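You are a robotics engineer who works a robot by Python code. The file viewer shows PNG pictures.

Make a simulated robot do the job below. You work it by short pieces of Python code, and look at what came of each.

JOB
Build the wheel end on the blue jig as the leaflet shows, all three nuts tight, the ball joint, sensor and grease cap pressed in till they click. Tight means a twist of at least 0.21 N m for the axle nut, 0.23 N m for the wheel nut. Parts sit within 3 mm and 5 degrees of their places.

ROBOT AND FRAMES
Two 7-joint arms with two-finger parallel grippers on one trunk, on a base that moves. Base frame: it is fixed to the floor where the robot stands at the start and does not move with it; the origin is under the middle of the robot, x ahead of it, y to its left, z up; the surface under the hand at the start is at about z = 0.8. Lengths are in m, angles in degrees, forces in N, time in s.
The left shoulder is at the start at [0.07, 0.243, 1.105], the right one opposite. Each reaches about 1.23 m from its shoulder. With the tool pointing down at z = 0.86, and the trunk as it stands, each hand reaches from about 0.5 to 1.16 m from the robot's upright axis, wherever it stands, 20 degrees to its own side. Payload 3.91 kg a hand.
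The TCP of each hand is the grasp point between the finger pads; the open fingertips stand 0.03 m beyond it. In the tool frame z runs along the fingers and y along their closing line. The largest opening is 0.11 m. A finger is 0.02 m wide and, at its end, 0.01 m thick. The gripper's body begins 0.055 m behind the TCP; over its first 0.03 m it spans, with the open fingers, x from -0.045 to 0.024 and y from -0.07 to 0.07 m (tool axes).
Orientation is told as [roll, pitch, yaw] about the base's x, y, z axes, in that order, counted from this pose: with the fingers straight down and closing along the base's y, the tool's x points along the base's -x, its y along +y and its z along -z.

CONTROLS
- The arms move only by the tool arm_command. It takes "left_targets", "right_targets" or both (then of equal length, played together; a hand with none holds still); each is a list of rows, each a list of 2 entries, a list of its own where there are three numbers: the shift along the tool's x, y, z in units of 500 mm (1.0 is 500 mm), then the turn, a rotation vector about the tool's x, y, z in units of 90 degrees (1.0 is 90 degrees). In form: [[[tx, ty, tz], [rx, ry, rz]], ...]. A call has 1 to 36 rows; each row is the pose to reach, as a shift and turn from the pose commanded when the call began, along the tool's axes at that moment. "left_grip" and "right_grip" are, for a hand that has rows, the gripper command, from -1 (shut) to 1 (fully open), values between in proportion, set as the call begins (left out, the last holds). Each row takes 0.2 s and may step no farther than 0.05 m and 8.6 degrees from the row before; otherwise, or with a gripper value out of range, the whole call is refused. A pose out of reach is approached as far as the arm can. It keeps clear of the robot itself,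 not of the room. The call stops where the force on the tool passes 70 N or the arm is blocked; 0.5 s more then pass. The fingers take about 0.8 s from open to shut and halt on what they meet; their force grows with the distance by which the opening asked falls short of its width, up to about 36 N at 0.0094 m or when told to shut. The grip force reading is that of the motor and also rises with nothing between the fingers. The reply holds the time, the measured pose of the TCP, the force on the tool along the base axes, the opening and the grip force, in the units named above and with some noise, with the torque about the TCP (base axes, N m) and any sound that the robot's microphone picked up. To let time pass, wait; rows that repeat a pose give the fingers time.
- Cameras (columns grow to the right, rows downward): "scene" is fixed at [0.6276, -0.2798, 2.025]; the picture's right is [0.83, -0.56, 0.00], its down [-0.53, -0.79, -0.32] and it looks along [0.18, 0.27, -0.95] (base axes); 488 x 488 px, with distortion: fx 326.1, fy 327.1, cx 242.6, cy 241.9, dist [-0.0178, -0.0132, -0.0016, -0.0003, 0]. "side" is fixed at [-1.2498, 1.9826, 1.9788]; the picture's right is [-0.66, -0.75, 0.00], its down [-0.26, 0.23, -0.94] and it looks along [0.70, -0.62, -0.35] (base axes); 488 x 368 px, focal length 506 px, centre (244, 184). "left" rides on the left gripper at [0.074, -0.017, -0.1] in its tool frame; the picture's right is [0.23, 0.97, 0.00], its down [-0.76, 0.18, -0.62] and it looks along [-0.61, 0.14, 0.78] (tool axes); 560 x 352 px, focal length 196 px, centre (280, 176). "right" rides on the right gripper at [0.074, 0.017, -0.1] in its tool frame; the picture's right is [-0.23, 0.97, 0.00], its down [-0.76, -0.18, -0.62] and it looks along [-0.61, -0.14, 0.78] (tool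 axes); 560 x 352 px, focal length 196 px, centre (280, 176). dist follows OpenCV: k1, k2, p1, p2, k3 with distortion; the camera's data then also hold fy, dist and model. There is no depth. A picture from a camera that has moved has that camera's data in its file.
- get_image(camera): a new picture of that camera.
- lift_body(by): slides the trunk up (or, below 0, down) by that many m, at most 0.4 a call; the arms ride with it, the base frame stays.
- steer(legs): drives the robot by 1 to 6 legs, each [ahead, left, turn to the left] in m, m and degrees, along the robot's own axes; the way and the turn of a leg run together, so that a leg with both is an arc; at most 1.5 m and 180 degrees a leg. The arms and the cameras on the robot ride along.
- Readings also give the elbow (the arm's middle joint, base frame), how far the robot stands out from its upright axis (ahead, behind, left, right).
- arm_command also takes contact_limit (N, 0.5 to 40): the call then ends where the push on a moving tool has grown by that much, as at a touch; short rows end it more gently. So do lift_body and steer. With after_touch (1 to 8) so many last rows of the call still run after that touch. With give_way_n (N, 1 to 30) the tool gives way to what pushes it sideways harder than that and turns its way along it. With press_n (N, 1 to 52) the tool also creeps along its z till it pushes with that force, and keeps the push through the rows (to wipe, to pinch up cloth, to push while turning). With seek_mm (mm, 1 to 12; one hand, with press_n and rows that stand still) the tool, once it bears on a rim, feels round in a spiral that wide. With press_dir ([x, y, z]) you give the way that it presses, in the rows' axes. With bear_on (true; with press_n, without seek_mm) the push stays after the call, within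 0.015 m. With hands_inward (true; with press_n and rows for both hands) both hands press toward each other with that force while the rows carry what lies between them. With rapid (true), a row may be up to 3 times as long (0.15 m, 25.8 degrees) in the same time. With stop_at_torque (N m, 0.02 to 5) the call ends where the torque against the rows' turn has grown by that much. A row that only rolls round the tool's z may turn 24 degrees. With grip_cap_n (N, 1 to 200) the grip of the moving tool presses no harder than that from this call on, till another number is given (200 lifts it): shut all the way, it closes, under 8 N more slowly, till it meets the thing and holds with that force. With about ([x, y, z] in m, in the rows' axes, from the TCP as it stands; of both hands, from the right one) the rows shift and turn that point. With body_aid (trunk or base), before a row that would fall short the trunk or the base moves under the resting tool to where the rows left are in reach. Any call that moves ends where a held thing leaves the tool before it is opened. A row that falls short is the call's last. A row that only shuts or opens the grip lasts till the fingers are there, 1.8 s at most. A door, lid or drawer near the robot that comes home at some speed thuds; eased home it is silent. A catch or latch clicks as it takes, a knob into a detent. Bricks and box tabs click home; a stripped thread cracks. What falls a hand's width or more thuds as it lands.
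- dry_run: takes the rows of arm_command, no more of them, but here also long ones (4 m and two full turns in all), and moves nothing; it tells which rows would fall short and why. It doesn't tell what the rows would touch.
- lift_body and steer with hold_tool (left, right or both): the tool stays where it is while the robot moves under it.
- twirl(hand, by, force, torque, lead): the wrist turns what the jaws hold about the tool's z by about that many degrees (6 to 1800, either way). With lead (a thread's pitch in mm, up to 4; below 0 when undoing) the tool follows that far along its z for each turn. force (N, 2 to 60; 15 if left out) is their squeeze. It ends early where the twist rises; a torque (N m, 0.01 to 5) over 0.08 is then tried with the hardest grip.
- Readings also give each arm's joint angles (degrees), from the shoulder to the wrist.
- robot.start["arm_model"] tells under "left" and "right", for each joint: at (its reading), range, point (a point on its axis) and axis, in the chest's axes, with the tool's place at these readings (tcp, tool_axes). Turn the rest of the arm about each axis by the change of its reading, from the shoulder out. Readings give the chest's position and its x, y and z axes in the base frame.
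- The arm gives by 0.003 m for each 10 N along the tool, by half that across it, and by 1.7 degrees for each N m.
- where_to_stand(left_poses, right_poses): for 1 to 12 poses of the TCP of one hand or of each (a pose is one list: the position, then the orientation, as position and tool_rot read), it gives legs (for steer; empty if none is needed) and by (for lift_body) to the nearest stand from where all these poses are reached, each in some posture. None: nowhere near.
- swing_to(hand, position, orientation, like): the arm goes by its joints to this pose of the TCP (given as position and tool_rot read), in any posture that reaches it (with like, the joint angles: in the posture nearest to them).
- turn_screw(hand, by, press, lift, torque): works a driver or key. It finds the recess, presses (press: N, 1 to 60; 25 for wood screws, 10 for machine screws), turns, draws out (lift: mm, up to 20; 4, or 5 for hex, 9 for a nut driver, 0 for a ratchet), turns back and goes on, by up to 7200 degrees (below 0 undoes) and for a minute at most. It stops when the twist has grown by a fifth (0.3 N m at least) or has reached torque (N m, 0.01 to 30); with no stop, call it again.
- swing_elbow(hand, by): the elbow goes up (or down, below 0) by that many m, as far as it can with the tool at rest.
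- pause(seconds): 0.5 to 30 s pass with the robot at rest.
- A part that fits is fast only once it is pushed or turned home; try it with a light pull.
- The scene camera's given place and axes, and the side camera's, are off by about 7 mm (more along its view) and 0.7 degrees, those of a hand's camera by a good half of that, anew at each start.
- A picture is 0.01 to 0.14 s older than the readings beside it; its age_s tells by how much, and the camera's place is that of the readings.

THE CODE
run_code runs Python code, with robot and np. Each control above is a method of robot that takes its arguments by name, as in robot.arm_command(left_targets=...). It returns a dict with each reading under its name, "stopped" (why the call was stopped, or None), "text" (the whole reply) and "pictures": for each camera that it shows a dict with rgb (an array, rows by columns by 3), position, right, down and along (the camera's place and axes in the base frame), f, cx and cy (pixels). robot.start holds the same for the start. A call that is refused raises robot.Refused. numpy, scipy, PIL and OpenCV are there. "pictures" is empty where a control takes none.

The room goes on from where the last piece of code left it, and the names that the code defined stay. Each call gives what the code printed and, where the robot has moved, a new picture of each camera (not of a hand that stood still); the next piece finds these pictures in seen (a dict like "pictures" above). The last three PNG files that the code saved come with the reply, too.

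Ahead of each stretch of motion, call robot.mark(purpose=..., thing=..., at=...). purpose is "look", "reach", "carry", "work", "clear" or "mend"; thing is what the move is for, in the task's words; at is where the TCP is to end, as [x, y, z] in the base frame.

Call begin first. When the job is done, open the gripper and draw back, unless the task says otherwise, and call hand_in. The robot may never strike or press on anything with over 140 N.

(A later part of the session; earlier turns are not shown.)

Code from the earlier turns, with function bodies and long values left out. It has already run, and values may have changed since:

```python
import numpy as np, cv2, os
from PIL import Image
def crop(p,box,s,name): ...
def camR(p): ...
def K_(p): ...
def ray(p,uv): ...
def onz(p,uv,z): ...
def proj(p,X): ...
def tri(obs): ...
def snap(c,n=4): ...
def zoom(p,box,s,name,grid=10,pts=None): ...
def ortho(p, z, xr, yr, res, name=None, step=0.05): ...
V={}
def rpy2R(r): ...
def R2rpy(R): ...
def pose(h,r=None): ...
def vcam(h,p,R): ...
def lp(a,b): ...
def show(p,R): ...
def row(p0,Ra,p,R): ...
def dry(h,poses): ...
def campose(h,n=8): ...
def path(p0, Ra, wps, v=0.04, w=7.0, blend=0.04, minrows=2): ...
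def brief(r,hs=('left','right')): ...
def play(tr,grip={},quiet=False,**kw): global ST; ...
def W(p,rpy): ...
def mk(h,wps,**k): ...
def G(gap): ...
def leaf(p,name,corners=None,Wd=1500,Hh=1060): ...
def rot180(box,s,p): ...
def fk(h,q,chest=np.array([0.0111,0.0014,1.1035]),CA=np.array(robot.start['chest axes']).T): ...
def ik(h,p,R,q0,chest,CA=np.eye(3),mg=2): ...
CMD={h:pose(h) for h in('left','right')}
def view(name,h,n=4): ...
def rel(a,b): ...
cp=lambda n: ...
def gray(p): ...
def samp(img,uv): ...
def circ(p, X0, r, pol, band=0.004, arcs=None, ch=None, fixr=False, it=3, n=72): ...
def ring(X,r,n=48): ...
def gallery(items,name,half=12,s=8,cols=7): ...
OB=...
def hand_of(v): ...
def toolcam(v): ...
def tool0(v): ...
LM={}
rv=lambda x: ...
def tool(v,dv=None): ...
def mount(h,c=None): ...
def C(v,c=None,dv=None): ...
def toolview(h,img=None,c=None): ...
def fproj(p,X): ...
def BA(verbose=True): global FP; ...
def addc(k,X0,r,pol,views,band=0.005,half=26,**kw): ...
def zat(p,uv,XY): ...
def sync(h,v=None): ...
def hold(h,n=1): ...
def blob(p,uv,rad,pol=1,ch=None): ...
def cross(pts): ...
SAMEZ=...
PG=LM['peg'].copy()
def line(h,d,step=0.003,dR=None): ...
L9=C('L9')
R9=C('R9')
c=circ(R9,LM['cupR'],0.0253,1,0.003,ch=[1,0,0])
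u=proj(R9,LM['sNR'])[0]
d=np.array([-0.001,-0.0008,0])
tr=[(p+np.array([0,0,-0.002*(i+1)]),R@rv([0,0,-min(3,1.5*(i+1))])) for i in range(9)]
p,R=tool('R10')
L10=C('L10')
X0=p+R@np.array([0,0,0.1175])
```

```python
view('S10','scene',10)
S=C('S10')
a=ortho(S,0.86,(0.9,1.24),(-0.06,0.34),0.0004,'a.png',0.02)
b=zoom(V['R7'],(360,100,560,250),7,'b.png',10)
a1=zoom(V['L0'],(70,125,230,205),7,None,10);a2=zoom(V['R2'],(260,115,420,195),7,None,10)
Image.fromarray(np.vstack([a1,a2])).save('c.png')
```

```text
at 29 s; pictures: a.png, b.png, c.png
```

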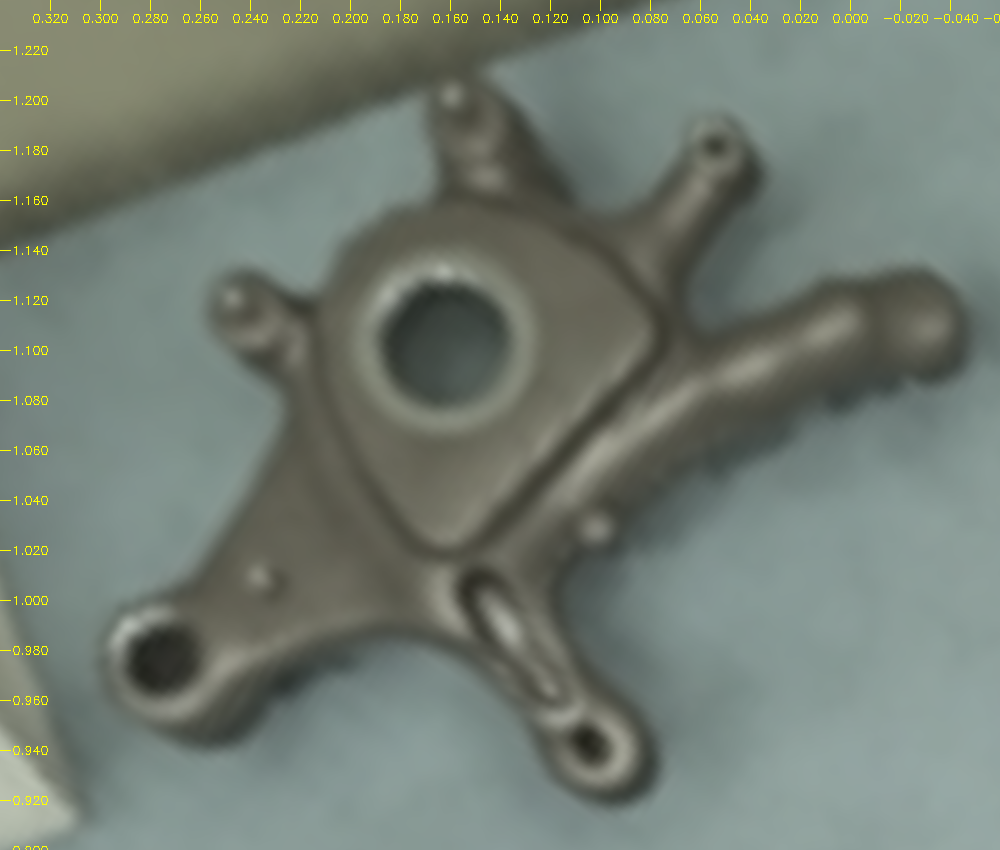

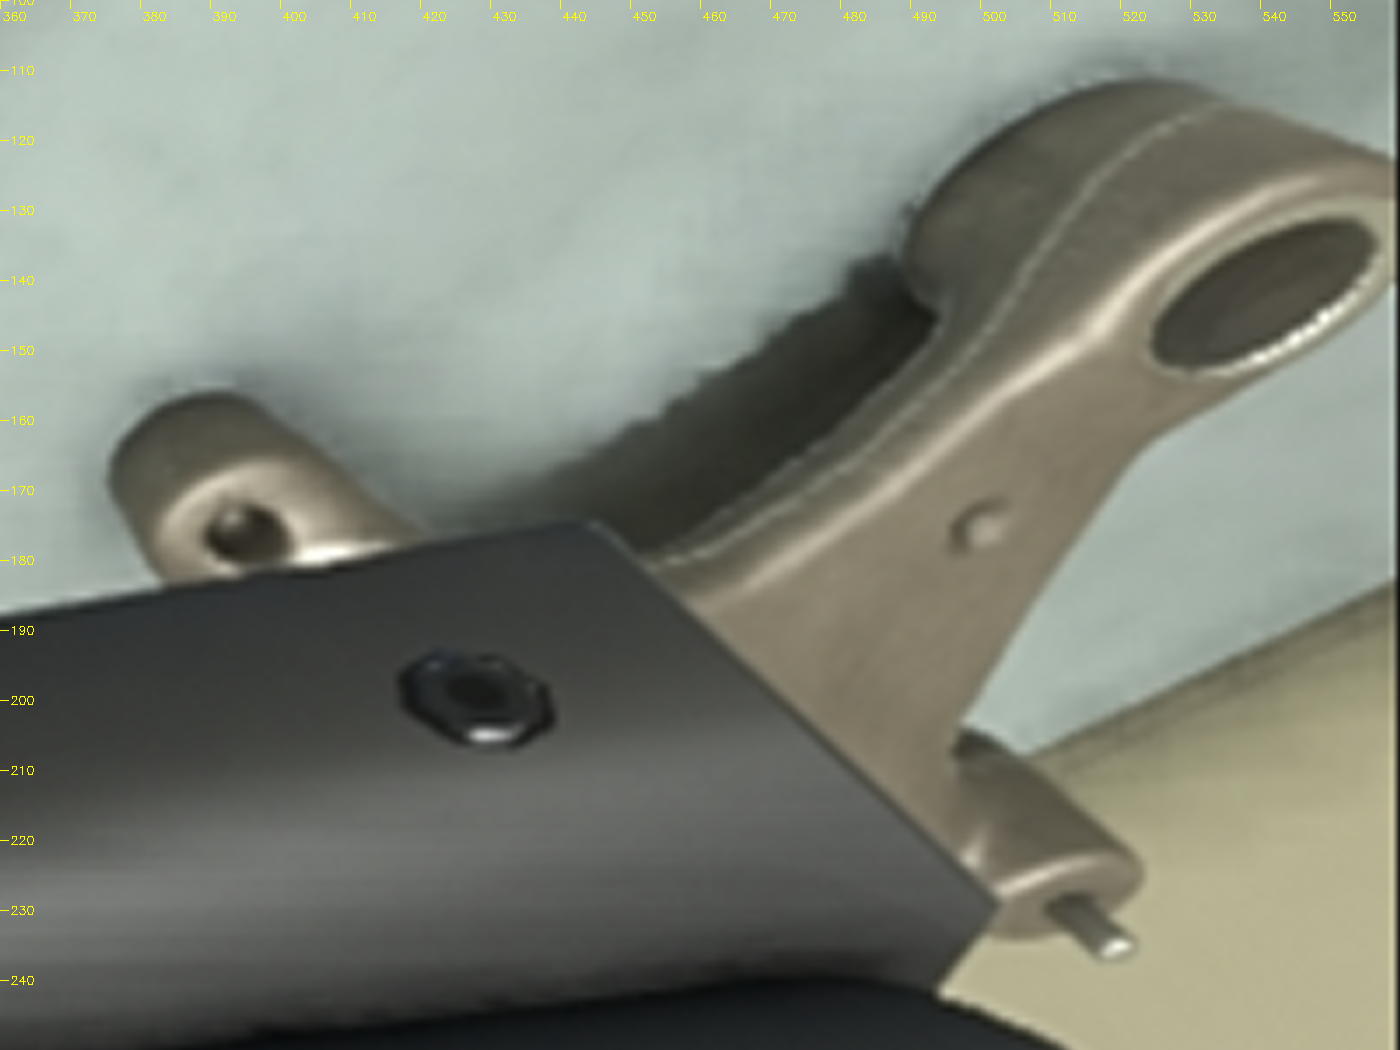

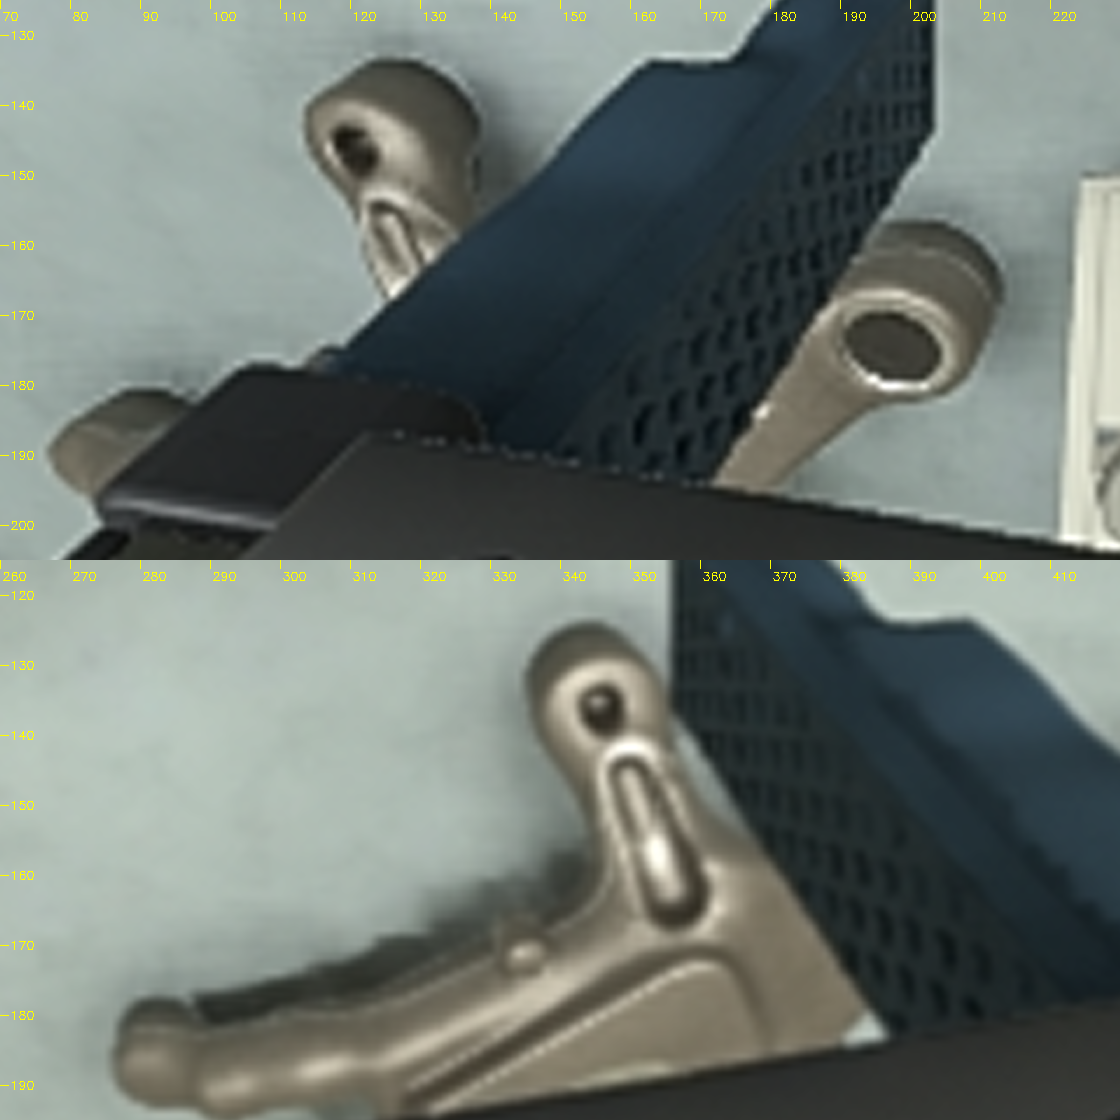

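```python
sync('right','R10');sync('left','L10')
p,R=CMD['right']
wr=[(p+[0,0,0.09],R),W((1.088,0.04,1.03),(0,0,-62))]
wl=[W((0.975,0.283,1.05),(0,0,-48))]
print(dry('right',wr+[W((1.088,0.04,0.85),(0,0,-62)),W((1.088,0.04,1.04),(0,0,-62)),W((0.70,-0.055,1.04),(0,0,-65)),W((0.70,-0.055,0.87),(0,0,-65))]))
print(dry('left',wl+[W((0.979,0.283,0.85),(0,0,-48)),W((0.979,0.283,1.04),(0,0,-48)),W((0.6,0.196,1.04),(0,0,-51)),W((0.6,0.196,0.87),(0,0,-51))]))
robot.mark(purpose='clear',thing='axle',at=list(p+[0,0,0.09]))
r=play({'right':hold('right')},grip={'right':G(0.07)},quiet=True)
robot.mark(purpose='reach',thing='knuckle',at=[1.088,0.04,1.03])
tr=mk('right',wr,blend=0.03);tl=mk('left',wl,v=0.025)
r=play({'right':tr,'left':hold('left',max(0,len(tr)-len(tl)))+tl})
view('R11','right');view('L11','left');view('S11','scene',8)
zoom(V['L11'],(60,0,460,220),3.5,'a.png',20);zoom(V['R11'],(100,0,560,220),3,'b.png',20)
```

```text
every row is in reach
every row is in reach
t=33.9 stopped=None
 right p=[1.089, 0.0381, 1.0305] rpy=[0.3, 0.0, -62.0] F=[-0.1, 0.4, -0.1] T=[-0.02, 0.0, -0.03] gap=0.0698 gf=0.0
   q=[95.2, 30.9, -83.8, 74.0, -88.8, 99.0, -56.2] elbow=[0.8101, -0.3844, 1.1478]
 left p=[0.9755, 0.2824, 1.0491] rpy=[0.2, 0.0, -47.7] F=[-1.1, 0.6, -0.2] T=[-0.01, 0.03, -0.01] gap=0.1098 gf=0.0
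   q=[94.5, 26.3, -80.3, 77.3, 90.8, -101.8, -14.8] elbow=[0.5315, 0.5123, 1.1435]
 left joints allow a turn about the tool's z of: [150.0, -190.0] | right joints allow a turn about the tool's z of: [230.0, -110.0]
   meas-cmd right [ 1.  -1.9  0.5] [ 0.14 -0.26 -0.  ]
   meas-cmd left [ 0.5 -0.6 -0.9] [ 0.13 -0.15  0.3 ]
R11 mount [ 73.5  16.4 -99. ] [-0.11  0.24 -0.03]
L11 mount [  73.4  -17.3 -102.4] [-0.04 -0.07  0.05]
at 34 s; pictures: scene, right, left, side, a.png, b.png
```

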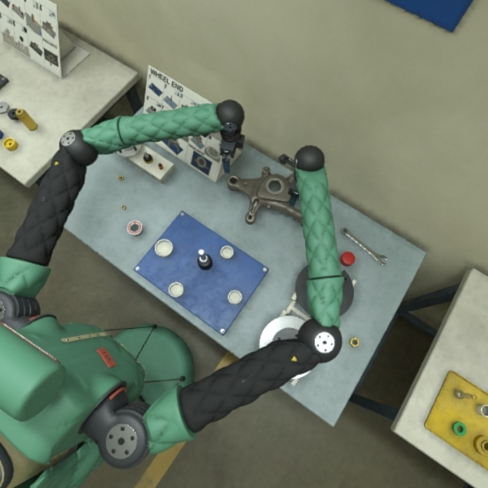

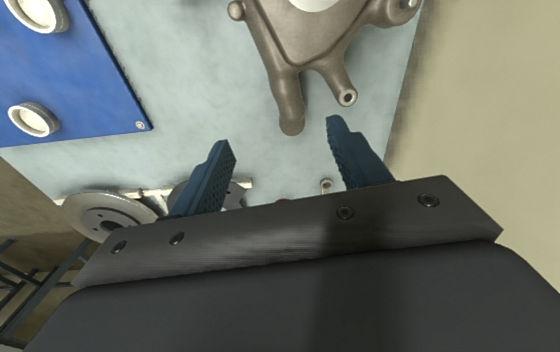

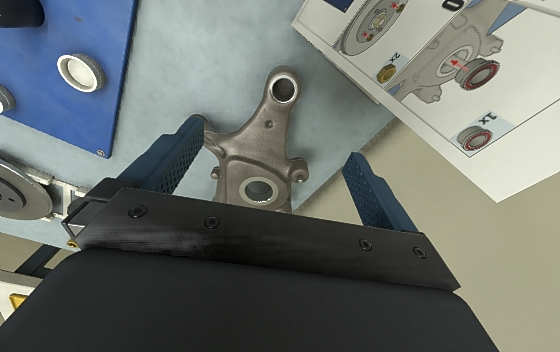

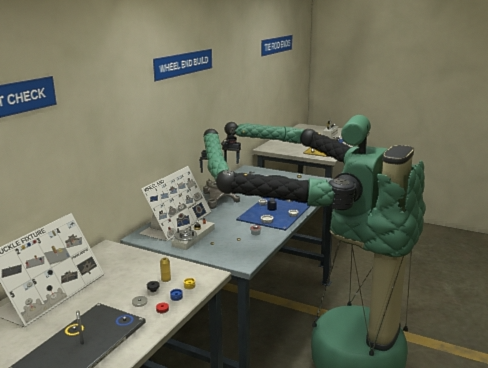

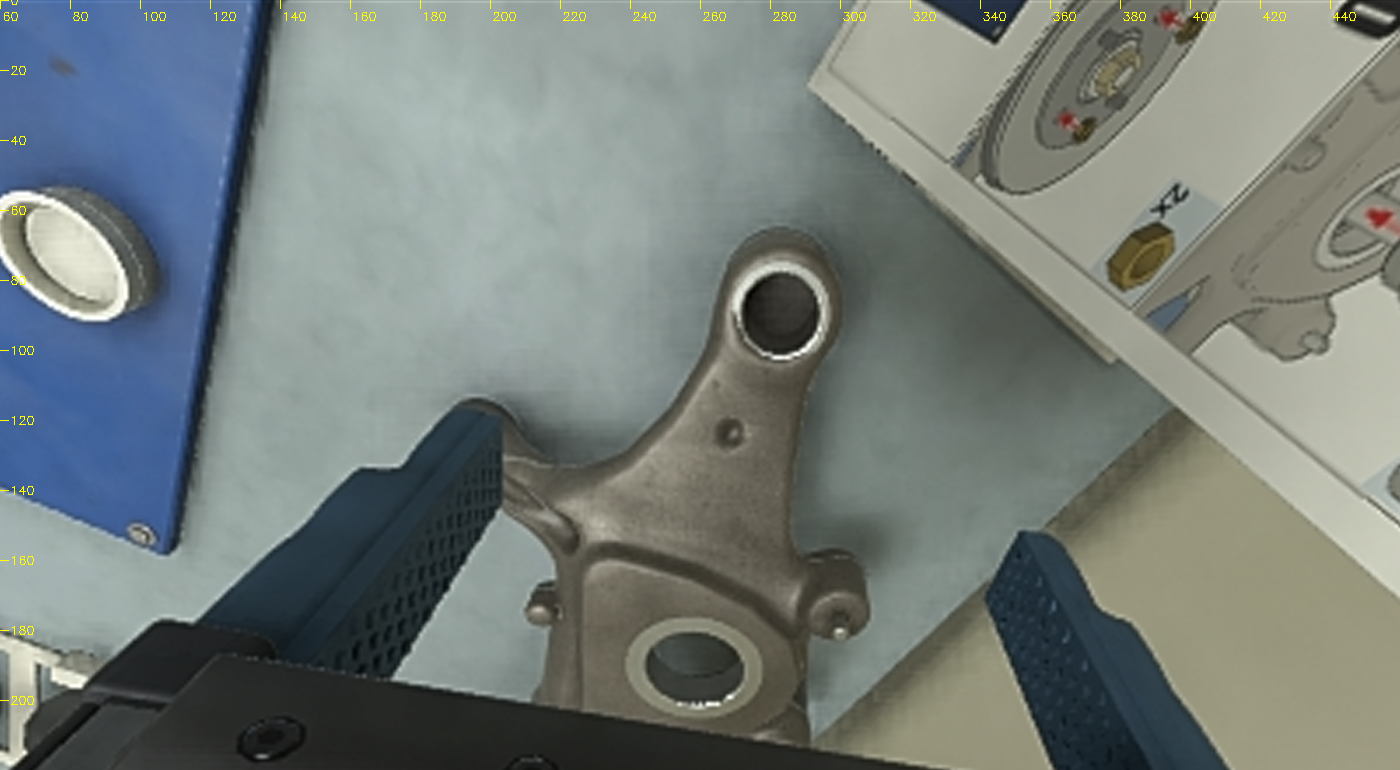

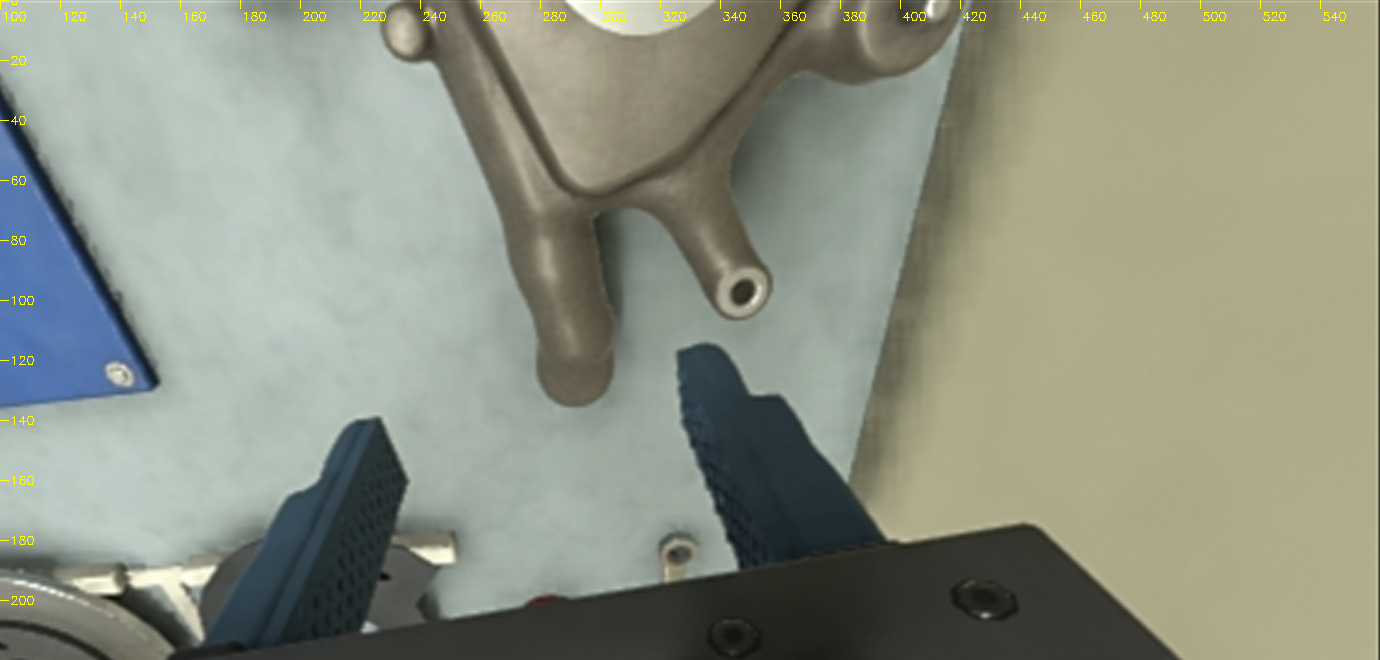

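```python
its=[]
addc('kball',LM['kball'],0.015,-1,['L11'],band=0.003)
addc('cupF',LM['cupF'],0.0247,1,['L11'],band=0.003,ch=[1,0,0]);addc('cupR',LM['cupR'],0.0253,1,['R11'],band=0.003,ch=[1,0,0])
OB['sFR']['L11']=(100,152.6);OB['sFR']['R11']=(139.5,124.7);OB['spot']['L11']=blob(V['L11'],(78,18.5),7,-1,[0,0,1])
OB['span']['R11']=(326.3,183.3)
S=C('S10')
def so(px,py,z=0.86,xr=1.24,yr=0.34,res=0.0004): return tuple(proj(S,[(xr-py*res,yr-px*res,z)])[0])
OB['kpinL']={'L11':(299.8,181),'R7':(519.2,235),'L1':(110-(1157-810)/9,75-219/9),'S10':so(233,298)}
OB['kpinR']={'L1':(110-(1451-810)/9,75-134/9),'R11':(413,2.5),'S10':so(452,95)}
OB['ksens']={'R11':(347.8,96.8),'S10':so(716,146)}
OB['kbore']={'L11':(258.3,191),'S10':so(446,343)}
for k in('kpinL','kpinR','ksens','kbore'):
    X,e=tri([(C(v),np.array(u)) for v,u in OB[k].items()]);print(k,X,e);LM[k]=X
addc('kbore',LM['kbore'],0.036,1,['L11'],band=0.004)
addc('kbore',LM['kbore'],0.027,-1,['S10'],band=0.004)
addc('kbore',LM['kbore'],0.036,1,['R11'],band=0.004)
its+=[(k+' '+v,V[v],OB[k][v]) for k in('kpinL','kpinR','ksens','sFR','span','spot') for v in OB[k] if v in('L11','R11','R7','L1','S10')]
gallery(its,'a.png',half=22,s=5,cols=6)
```

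```text
kball L11 [0.982  0.2844 0.8468] 0.0164 rms 0.18 72
cupF L11 [0.7958 0.0451 0.8314] 0.0246 rms 0.16 72
cupR R11 [ 0.7237 -0.117   0.8314] 0.0255 rms 0.19 72
kpinL [1.1078 0.2332 0.8944] [array([-0.2, -0.7]), array([-1. ,  0.4]), array([-0.7, -0.6]), array([-0. , -0.5])]
kpinR [1.186  0.147  0.8943] [array([-0.5, -0.5]), array([-0. ,  0.4]), array([-0. , -0.2])]
ksens [1.1787 0.0518 0.8658] [array([0.1, 0. ]), array([-0.,  0.])]
kbore [1.0941 0.1529 0.8833] [array([-0.3, -0.3]), array([ 0.1, -0.1])]
kbore L11 [1.096  0.1522 0.8833] 0.0362 rms 0.14 72
kbore S10 [1.0928 0.153  0.8833] 0.0255 rms 0.24 72
kbore R11 [1.0924 0.1547 0.8833] 0.037 rms 0.02 13
at 34 s; pictures: a.png
```

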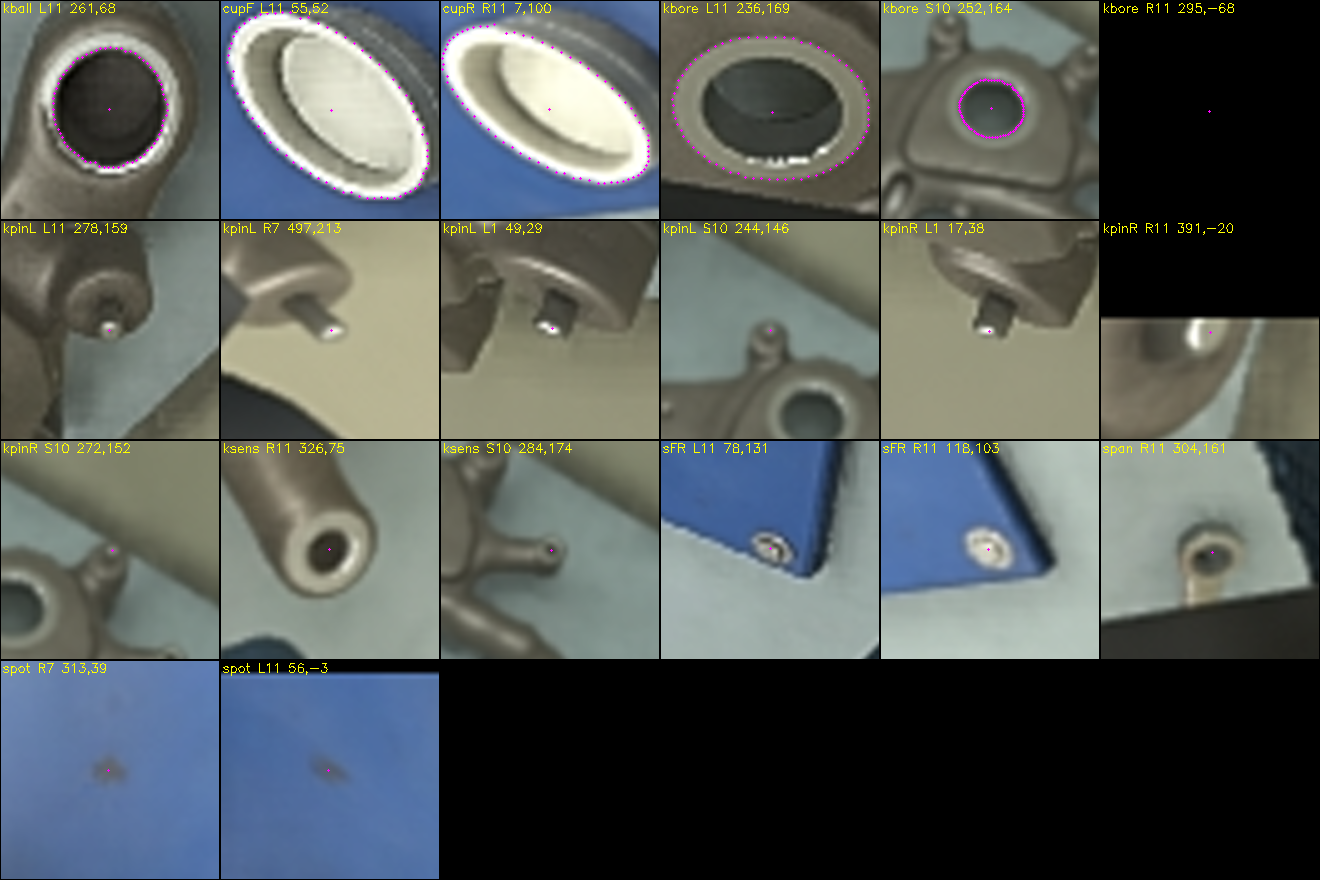

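```python
OB['ksens']['R11']=(347.7,97.1);OB['span']['R11']=(326,184.0);OB['kpinR']['R11']=(412.2,2.6);OB['kpinL']['L11']=(299.9,180.7)
its=[];del OB['kbore']['R11']
addc('kbore',LM['kbore'],0.0362,1,['R11'],band=0.004,fixr=True,arcs=[(-100,-35)])
addc('kbore',LM['kbore'],0.0362,1,['L1'],band=0.004,fixr=True,arcs=[(30,180)])
# scene views share one camera pose
SAMEZ.append(['kpinL','kpinR'])
k1=OB['kbore'].pop('L1');
BA()
a=ortho(C('R11'),0.845,(1.0,1.21),(-0.06,0.15),0.0003,None,0.02);b=ortho(C('S10'),0.845,(1.0,1.21),(-0.06,0.15),0.0003,None,0.02)
c=ortho(C('R2'),0.845,(1.0,1.21),(-0.06,0.15),0.0003,None,0.02);d=ortho(C('L11'),0.83,(0.89,1.10),(0.13,0.34),0.0003,None,0.02)
n=min(q.shape[0] for q in(a,b,c,d));m=min(q.shape[1] for q in(a,b,c,d))
Image.fromarray(np.vstack([np.hstack([a[:n,:m],b[:n,:m]]),np.hstack([c[:n,:m],d[:n,:m]])])).save('a.png')
```

```text
kbore R11 [1.0927 0.1538 0.8833] 0.0362 rms 0.08 11
kbore L1 [1.0987 0.1505 0.8833] 0.0362 rms 0.38 22
finger left [[-0.0, 0.3], [0.1, -0.5], [0.2, -0.4], [-0.1, 1.3]]
finger right [[-0.1, -0.0], [0.2, 0.2], [-0.1, 0.1], [-0.2, -0.3]]
left [-0.11  1.73 -1.07  0.37 -0.14 -0.22] +- [0.73 0.4  1.15 0.15 0.1  0.09]
right [-6.54 -0.2   1.23 -0.13 -0.03  0.1 ] +- [0.68 0.34 1.15 0.13 0.09 0.08]
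scene [  4.33   2.98 -12.79   0.02   0.72  -0.06] +- [4.14 4.49 1.82 0.2  0.18 0.08]
side [-0.  0. -0. -0. -0. -0.] +- [ 6.   6.  12.   0.6  0.6  0.6]
fp [-0.36  0.53 -0.5 ] cost 27.9
L0 [ 0.1   0.12  0.34  0.01 -0.03 -0.03] cam-read [1.3 0.5 0.5]
L1 [-0.1  -0.13 -0.01 -0.01  0.01 -0.03] cam-read [ 0.8 -1.1 -0.5]
L11 [-0.8  -0.19 -0.18 -0.02  0.07 -0.01] cam-read [ 0.2 -0.1  2.4]
L3 [-0.09 -0.03 -0.24  0.01  0.02 -0.  ] cam-read [-0.3 -0.6 -0.1]
L7 [ 0.21  0.14 -0.15  0.03 -0.02  0.08] cam-read [ 0.8 -0.1  2. ]
R1 [ 0.23  0.17  0.08  0.04 -0.05  0.  ] cam-read [ 0.8  0.3 -1.8]
R11 [ 0.26 -0.08  0.11 -0.01 -0.    0.01] cam-read [-1.  -0.4 -1.1]
R2 [-0.28 -0.17  0.03 -0.03  0.04  0.  ] cam-read [ 0.4  0.8 -0.7]
R3 [ 0.06 -0.07 -0.03  0.01 -0.02 -0.04] cam-read [0.2 0.3 0.6]
R7 [ 0.21  0.3   0.04 -0.    0.02 -0.  ] cam-read [-1.3  0.3 -1.3]
sFL [0.7335 0.2861 0.8127] [0.7 0.5 1.4]
sFR [ 0.8792 -0.0906  0.8127] [0.6 0.6 1.4]
cFL [0.7405 0.2998 0.8107] [0.8 1.  1.3]
cFR [ 0.8949 -0.0973  0.8107] [0.8 0.7 1.3]
spot [0.7555 0.1005 0.8107] [0.6 0.5 1.3]
peg [0.7023 0.0571 0.8213] [0.6 0.5 1.3]
shR [ 1.1117 -0.2933  0.8239] [1.1 0.8 2.6]
shL [ 1.04   -0.2021  0.8239] [1.6 0.8 2.6]
anut [ 0.9944 -0.4945  0.813 ] [0.9 1.3 2.2]
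span [ 1.2418 -0.139   0.8077] [0.9 0.9 1.7]
sens [0.7652 0.505  0.8618] [1.3 1.2 2.8]
rackFR [0.8183 0.4933 0.8342] [1.4 1.  2.5]
rackNR [0.7343 0.4612 0.8342] [1.1 0.8 2.5]
kball [0.9806 0.2839 0.8465] [0.8 0.6 1.4]
cupF [0.7942 0.0445 0.8317] [0.6 0.5 1.3]
cupR [ 0.7238 -0.1172  0.8318] [0.6 0.5 1.3]
cupN [0.5573 0.0278 0.8317] [0.7 0.9 1.3]
cupL [0.5999 0.1954 0.8317] [0.7 0.7 1.3]
dhF [ 0.8302 -0.3546  0.8365] [0.9 0.9 1.8]
dhL [ 0.7718 -0.329   0.8365] [0.8 0.9 1.8]
dhN [ 0.7462 -0.3872  0.8365] [0.9 1.  1.8]
dhR [ 0.8045 -0.4129  0.8365] [0.9 1.1 1.8]
shTipR [ 1.1301 -0.2634  0.8239] [1.1 0.8 2.6]
shInR [ 1.0906 -0.2666  0.8239] [0.9 0.8 2.6]
tabNR [ 0.7621 -0.6711  0.7951] [1.3 2.3 3. ]
sNR [ 0.6206 -0.1907  0.8127] [0.8 1.  1.4]
kpinL [1.1066 0.2335 0.8954] [1.  0.6 1.5]
kpinR [1.1852 0.1468 0.8954] [0.9 0.7 1.5]
ksens [1.1781 0.0518 0.8685] [1.3 0.8 3.1]
kbore [1.0929 0.1534 0.8854] [0.7 0.6 1.6]
at 34 s; pictures: a.png
```

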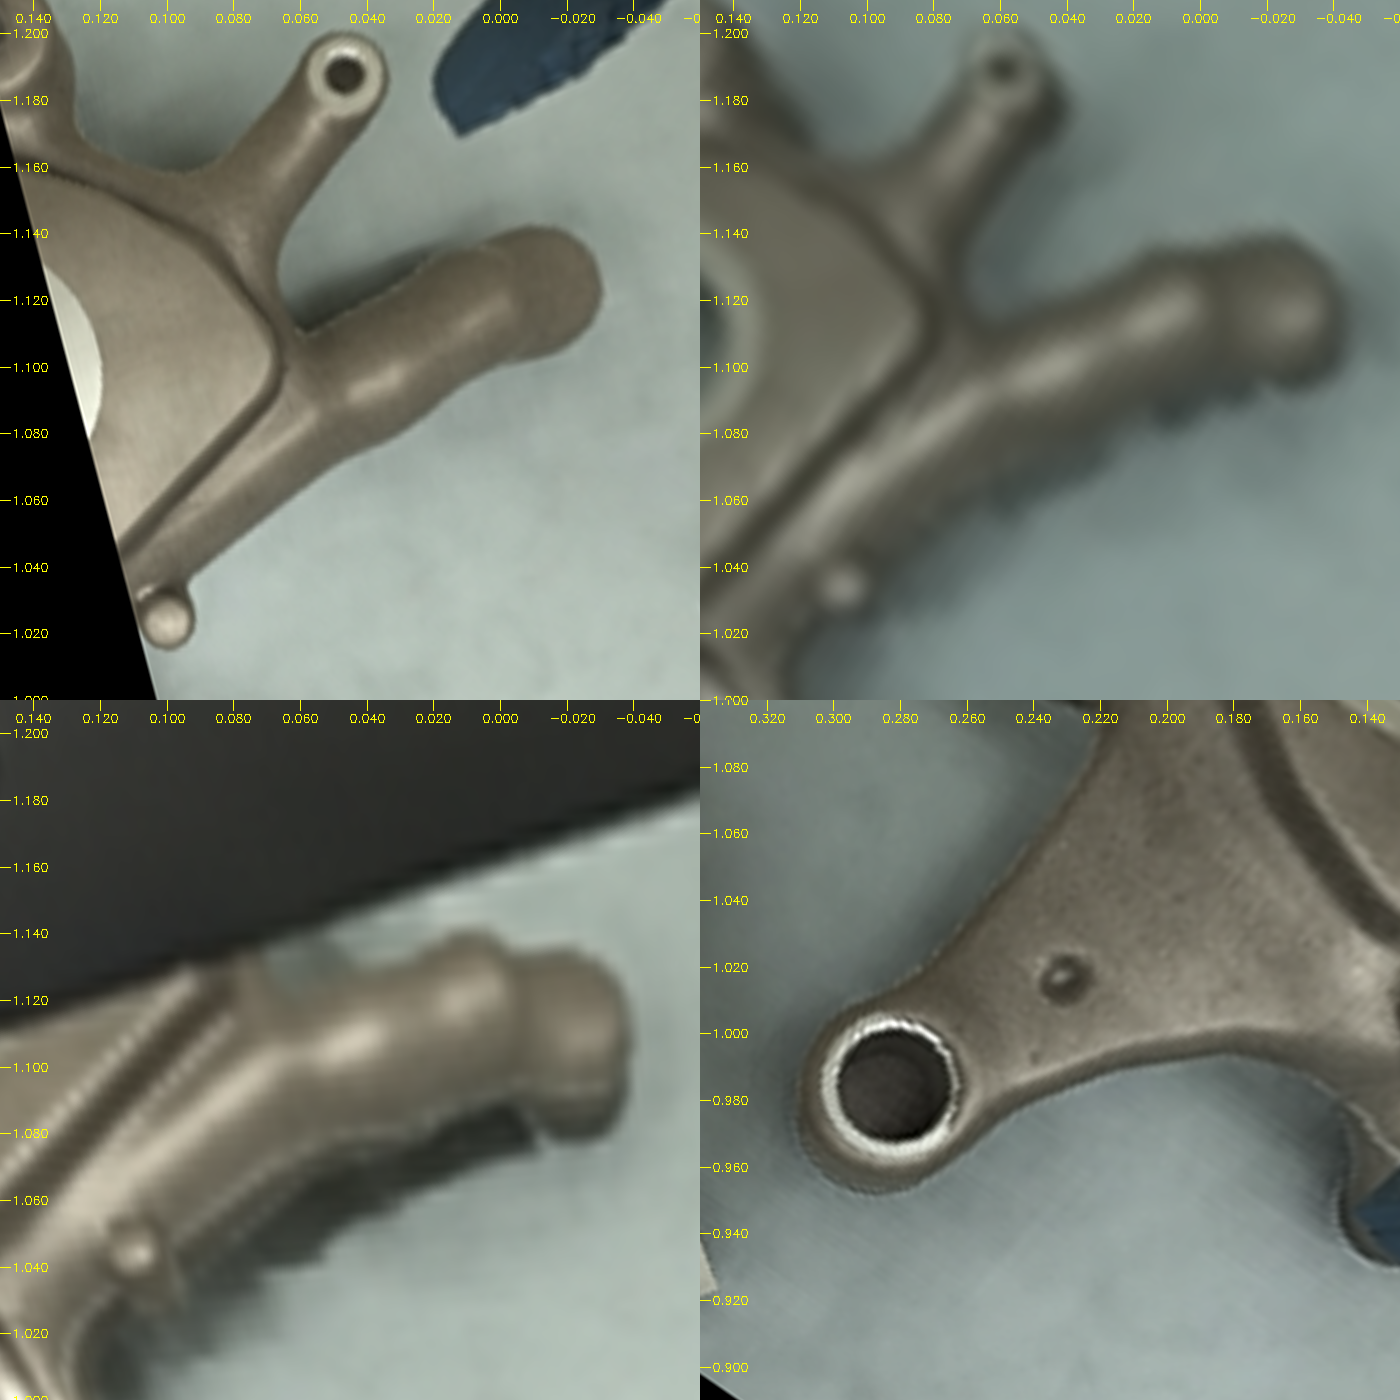

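```python
sync('right','R11');sync('left','L11')
GL=np.array([0.9806,0.2839,0.850]);GR=np.array([1.107,0.020,0.855])
robot.mark(purpose='reach',thing='knuckle',at=list(GL))
tl=mk('left',[W(GL+[0,0,0.09],(0,0,-52)),W(GL,(0,0,-52))],v=0.03,blend=0.02)
tr=mk('right',[W(GR+[0,0,0.09],(0,0,-60)),W(GR,(0,0,-60))],v=0.027,blend=0.02)
r=play({'right':tr,'left':tl},grip={'left':G(0.078),'right':G(0.058)})
view('R12','right');view('L12','left');view('S12','scene',8)
L12=C('L12');R12=C('R12')
c=circ(L12,LM['kball'],0.0164,-1,0.003);print('ball',c['X'],c['r'],c['rms'],tool('L12')[0])
a=zoom(L12,(160,40,400,220),5,None,20,pts=proj(L12,np.vstack([c['E'],ring((*GL[:2],0.8),0.026)])))
Image.fromarray(a).save('a.png')
zoom(R12,(160,40,440,220),5,'b.png',20,pts=proj(R12,[LM['ksens'],GR*[1,1,0]+[0,0,0.848],(1.1264,-0.019,0.8)]))
```

```text
t=36.7 stopped=None
 right p=[1.1042, 0.0206, 0.8558] rpy=[-0.2, 0.0, -60.1] F=[-0.9, -1.1, 0.0] T=[-0.02, -0.01, 0.02] gap=0.058 gf=0.1
   q=[85.5, 32.1, -87.0, 73.3, -94.2, 89.2, -60.4] elbow=[0.8085, -0.3937, 1.0634]
 left p=[0.9811, 0.2831, 0.8518] rpy=[-0.1, 0.1, -52.2] F=[0.2, -0.2, 0.0] T=[0.02, -0.03, 0.0] gap=0.0778 gf=0.1
   q=[83.6, 26.7, -85.0, 77.8, 83.5, -90.6, -19.8] elbow=[0.5279, 0.5126, 1.0508]
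 left joints allow a turn about the tool's z of: [150.0, -190.0] | right joints allow a turn about the tool's z of: [230.0, -110.0]
   meas-cmd right [-2.8  0.6  0.8] [-0.1   0.17 -0.1 ]
   meas-cmd left [ 0.5 -0.8  1.8] [ 0.02  0.14 -0.2 ]
R12 mount [  73.7   19.2 -100.4] [-0.1   0.05 -0.06]
L12 mount [ 72.2 -16.5 -99.4] [ 0.03  0.03 -0.03]
ball [0.9815 0.2848 0.8465] 0.01625302263017765 9.248275490012989e-05 [0.9818 0.2829 0.8515]
at 37 s; pictures: scene, right, left, side, a.png, b.png
```

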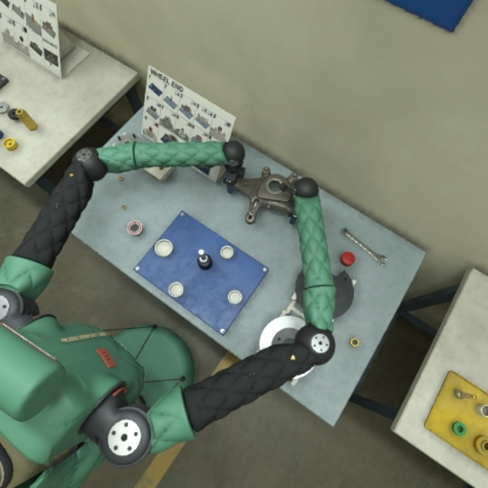

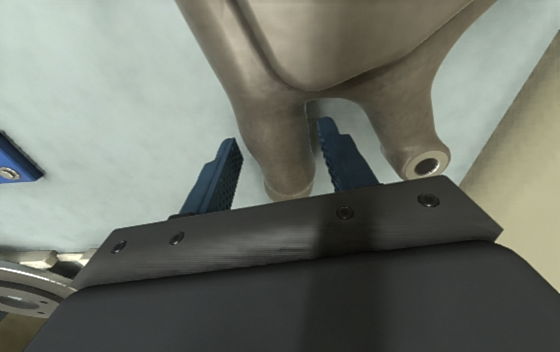

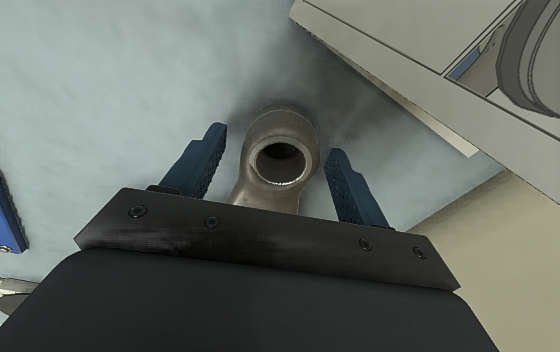

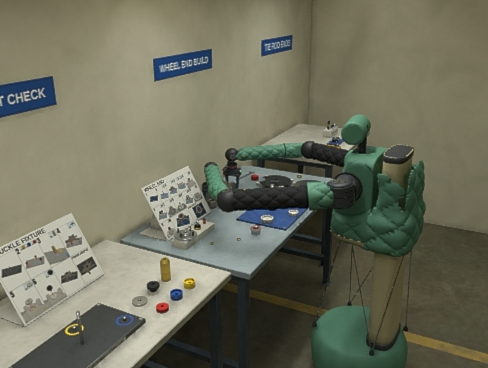

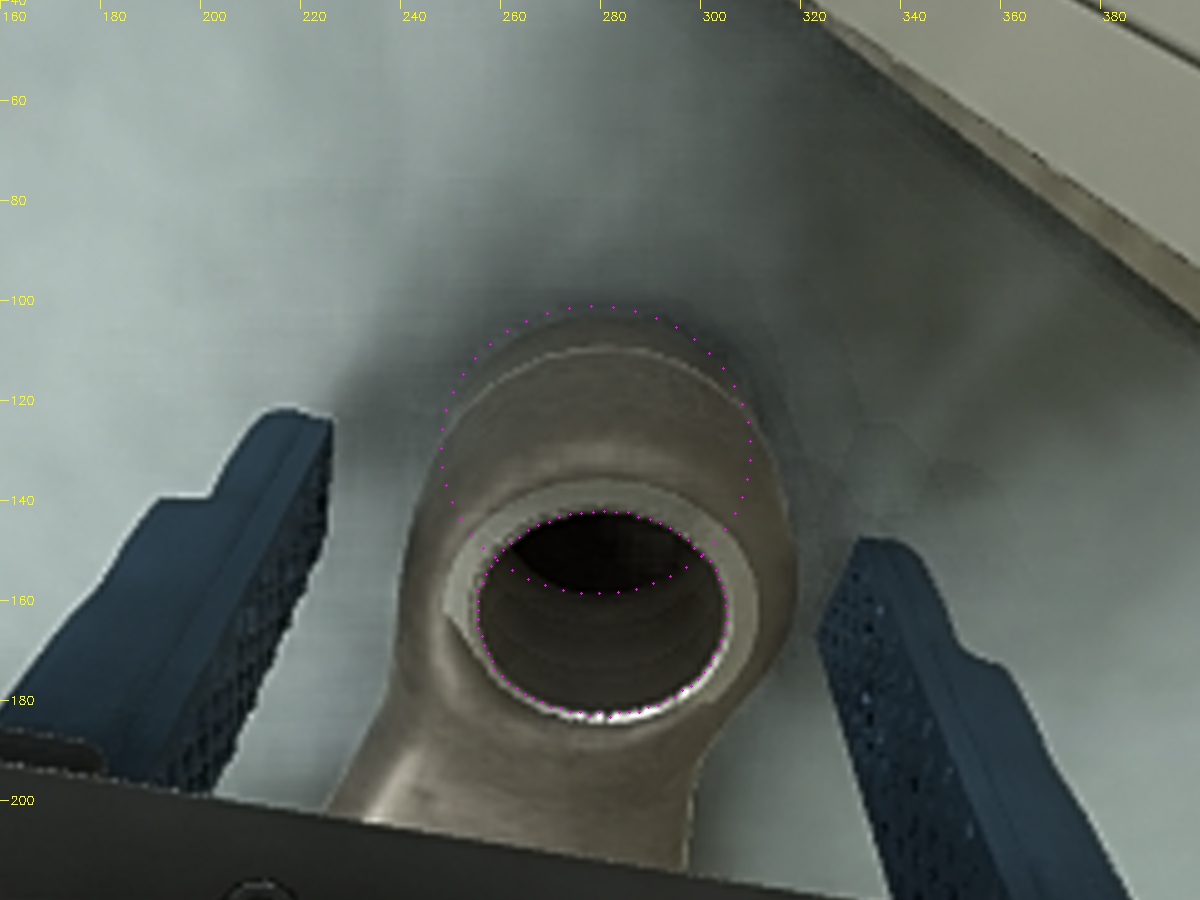

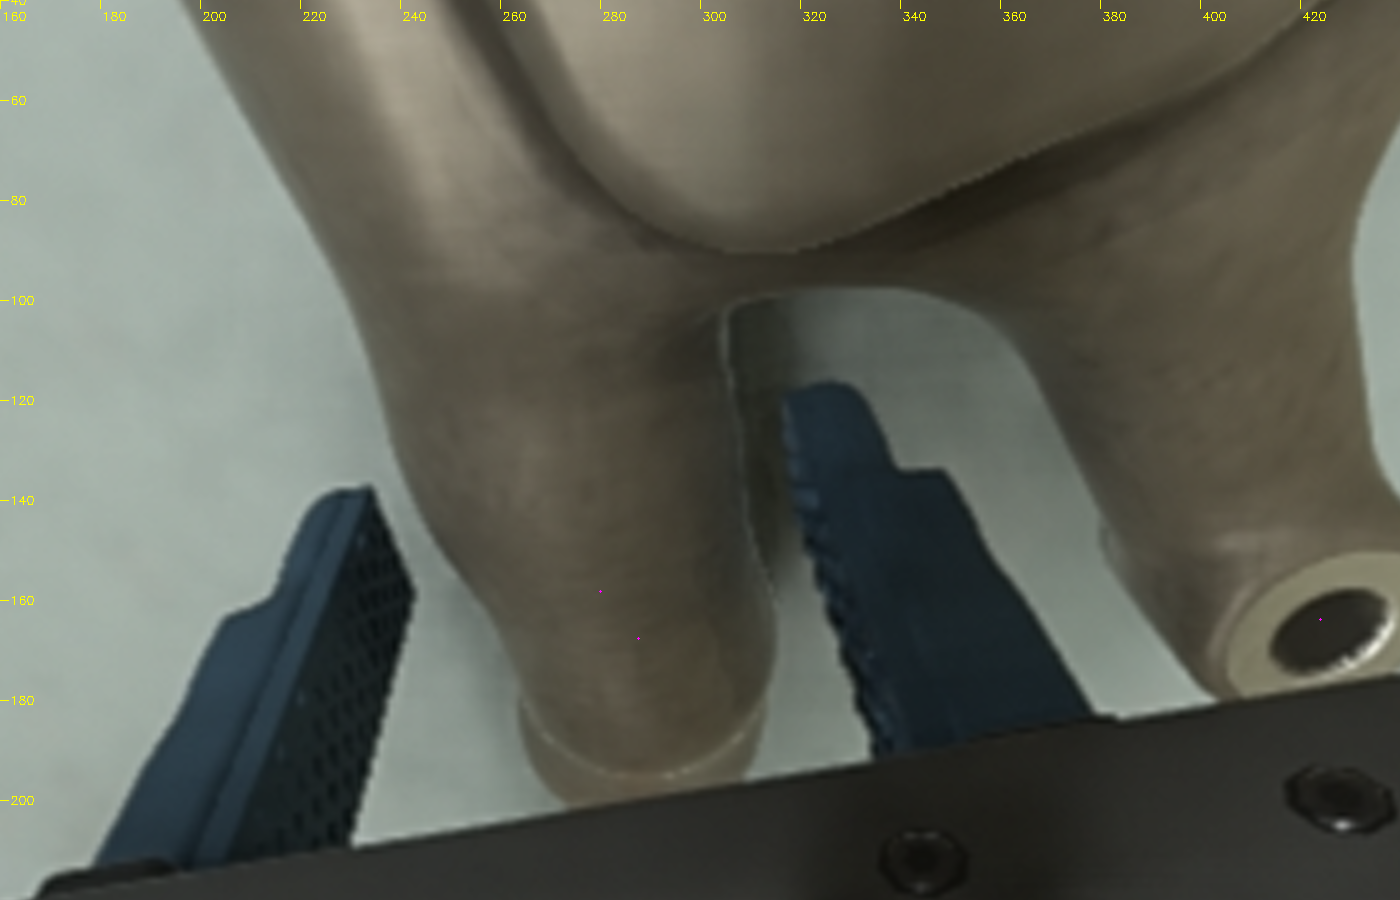

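```python
its=[];addc('kball',LM['kball'],0.0164,-1,['L12'],band=0.003);addc('ksens',LM['ksens'],0.0048,-1,['R12'],band=0.002);addc('ksens',LM['ksens'],0.0048,-1,['R11'],band=0.002)
BA(False);print({k:LM[k] for k in('kball','ksens','kbore','kpinL','kpinR')})
sync('right','R12');sync('left','L12')
pl,Rl=CMD['left'];pr,Rr=CMD['right']
tl=[(np.r_[LM['kball'][:2],pl[2]],Rl)]*6;tr=[(np.r_[GR[:2],pr[2]],Rr)]*6
r=play({'right':tr,'left':tl},grip={'left':-1,'right':-1})
view('R13','right');view('L13','left')
robot.mark(purpose='carry',thing='knuckle',at=[0.6,0.195,0.875])
r=play({h:line(h,(0,0,0.025),0.005) for h in('left','right')})
view('R14','right');view('L14','left');view('S14','scene',8)
for v in('L12','L13','L14'):
    p,R=tool(v);p0,Ra=tool('L12');X=p+R@Ra.T@(LM['kball']-p0)
    c=circ(C(v),X,0.0164,-1,0.004);print(v,c['X'],R.T@(c['X']-p),c['r'])
for v in('R12','R13','R14'):
    p,R=tool(v);p0,Ra=tool('R12');X=p+R@Ra.T@(LM['ksens']-p0)
    u=blob(V[v],proj(C(v),X)[0],14,-1);print(v,u,onz(C(v),u,X[2]))
```

```text
kball L12 [0.9815 0.2848 0.8465] 0.0163 rms 0.09 72
ksens R12 [1.1802 0.0506 0.8685] 0.0057 rms 0.11 72
ksens R11 [1.1781 0.0515 0.8685] 0.0054 rms 0.07 72
finger left [[0.0, 0.3], [0.2, -0.5], [0.2, -0.4], [-0.1, 1.2]]
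finger right [[-0.2, -0.0], [0.1, 0.2], [-0.1, 0.1], [-0.3, -0.3]]
left [-0.11  1.64 -1.    0.35 -0.12 -0.21] +- [0.69 0.4  1.14 0.14 0.09 0.09]
right [-6.53 -0.19  1.37 -0.16 -0.03  0.12] +- [0.64 0.33 1.14 0.13 0.09 0.07]
scene [  4.07   3.3  -12.91   0.04   0.74  -0.05] +- [4.1  4.49 1.83 0.2  0.18 0.08]
side [-0.  0.  0. -0. -0.  0.] +- [ 6.   6.  12.   0.6  0.6  0.6]
fp [-0.37  0.5  -0.5 ] cost 29.2
{'kball': array([0.9811, 0.2841, 0.8462]), 'ksens': array([1.1775, 0.0517, 0.8706]), 'kbore': array([1.0932, 0.1533, 0.8853]), 'kpinL': array([1.107 , 0.2335, 0.8954]), 'kpinR': array([1.1856, 0.1467, 0.8953])}
t=38.0 stopped=None
 right p=[1.1073, 0.0196, 0.8555] rpy=[-0.3, 0.3, -59.9] F=[-3.2, 2.6, -0.6] T=[0.23, -0.35, -0.07] gap=0.0427 gf=35.9
   q=[85.4, 31.9, -86.9, 72.8, -94.0, 89.1, -60.9] elbow=[0.81, -0.3911, 1.0657]
 left p=[0.9803, 0.2848, 0.8511] rpy=[0.1, 0.2, -51.9] F=[1.2, 0.4, 0.2] T=[-0.21, 0.46, 0.05] gap=0.0516 gf=35.9
   q=[83.6, 26.8, -85.0, 77.8, 83.4, -90.6, -19.6] elbow=[0.5273, 0.5178, 1.0494]
 left joints allow a turn about the tool's z of: [150.0, -190.0] | right joints allow a turn about the tool's z of: [230.0, -110.0]
   meas-cmd right [ 0.3 -0.4 -0.4] [0.25 0.26 0.18]
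   meas-cmd left [-0.8  0.7 -0.3] [ 0.21 -0.17  0.31]
R13 mount [ 74.7  18.7 -99.4] [0.01 0.09 0.03]
L13 mount [  71.8  -16.5 -100.7] [ 0.06  0.05 -0.01]
t=39.5 stopped=None
 left p=[0.9812, 0.2836, 0.8736] rpy=[-0.7, 0.7, -51.7] F=[3.2, -3.0, -15.4] T=[-0.19, 0.49, 0.37] gap=0.0515 gf=35.5
   q=[84.8, 26.8, -84.0, 78.2, 84.5, -92.8, -19.1] elbow=[0.5289, 0.5178, 1.0602]
 right p=[1.108, 0.0209, 0.8777] rpy=[-0.9, 0.5, -60.2] F=[-3.0, 3.3, -17.1] T=[0.12, 0.22, 0.0] gap=0.0427 gf=36.1
   q=[86.8, 32.2, -86.3, 73.4, -92.9, 91.1, -60.5] elbow=[0.8079, -0.3929, 1.0765]
 left joints allow a turn about the tool's z of: [150.0, -190.0] | right joints allow a turn about the tool's z of: [230.0, -110.0]
   meas-cmd left [ 0.1 -0.5 -2.8] [0.11 0.77 0.51]
   meas-cmd right [ 1.   0.9 -3.2] [ 0.13  0.88 -0.12]
R14 mount [ 74.2  15.3 -98.2] [ 0.14  0.08 -0.08]
L14 mount [ 73.3 -17.7 -98.9] [-0.01 -0.08 -0.  ]
L12 [0.9812 0.2842 0.8462] [0.0015 0.0009 0.0052] 0.016291688535245458
L13 [0.9814 0.2841 0.8461] [-0.0005  0.0001  0.0052] 0.0164003163604648
L14 [0.9812 0.2831 0.8678] [-0.0003 -0.      0.0052] 0.016325532588401304
R12 (np.float64(425.80778975214525), np.float64(174.48372773536326)) [1.1816 0.0473 0.8706]
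R13 (np.float64(422.704281707806), np.float64(175.07346987458496)) [1.1828 0.0458 0.8697]
R14 (np.float64(422.2754957141855), np.float64(173.93132506472386)) [1.1816 0.0463 0.8904]
at 39 s; pictures: scene, right, left, side
```

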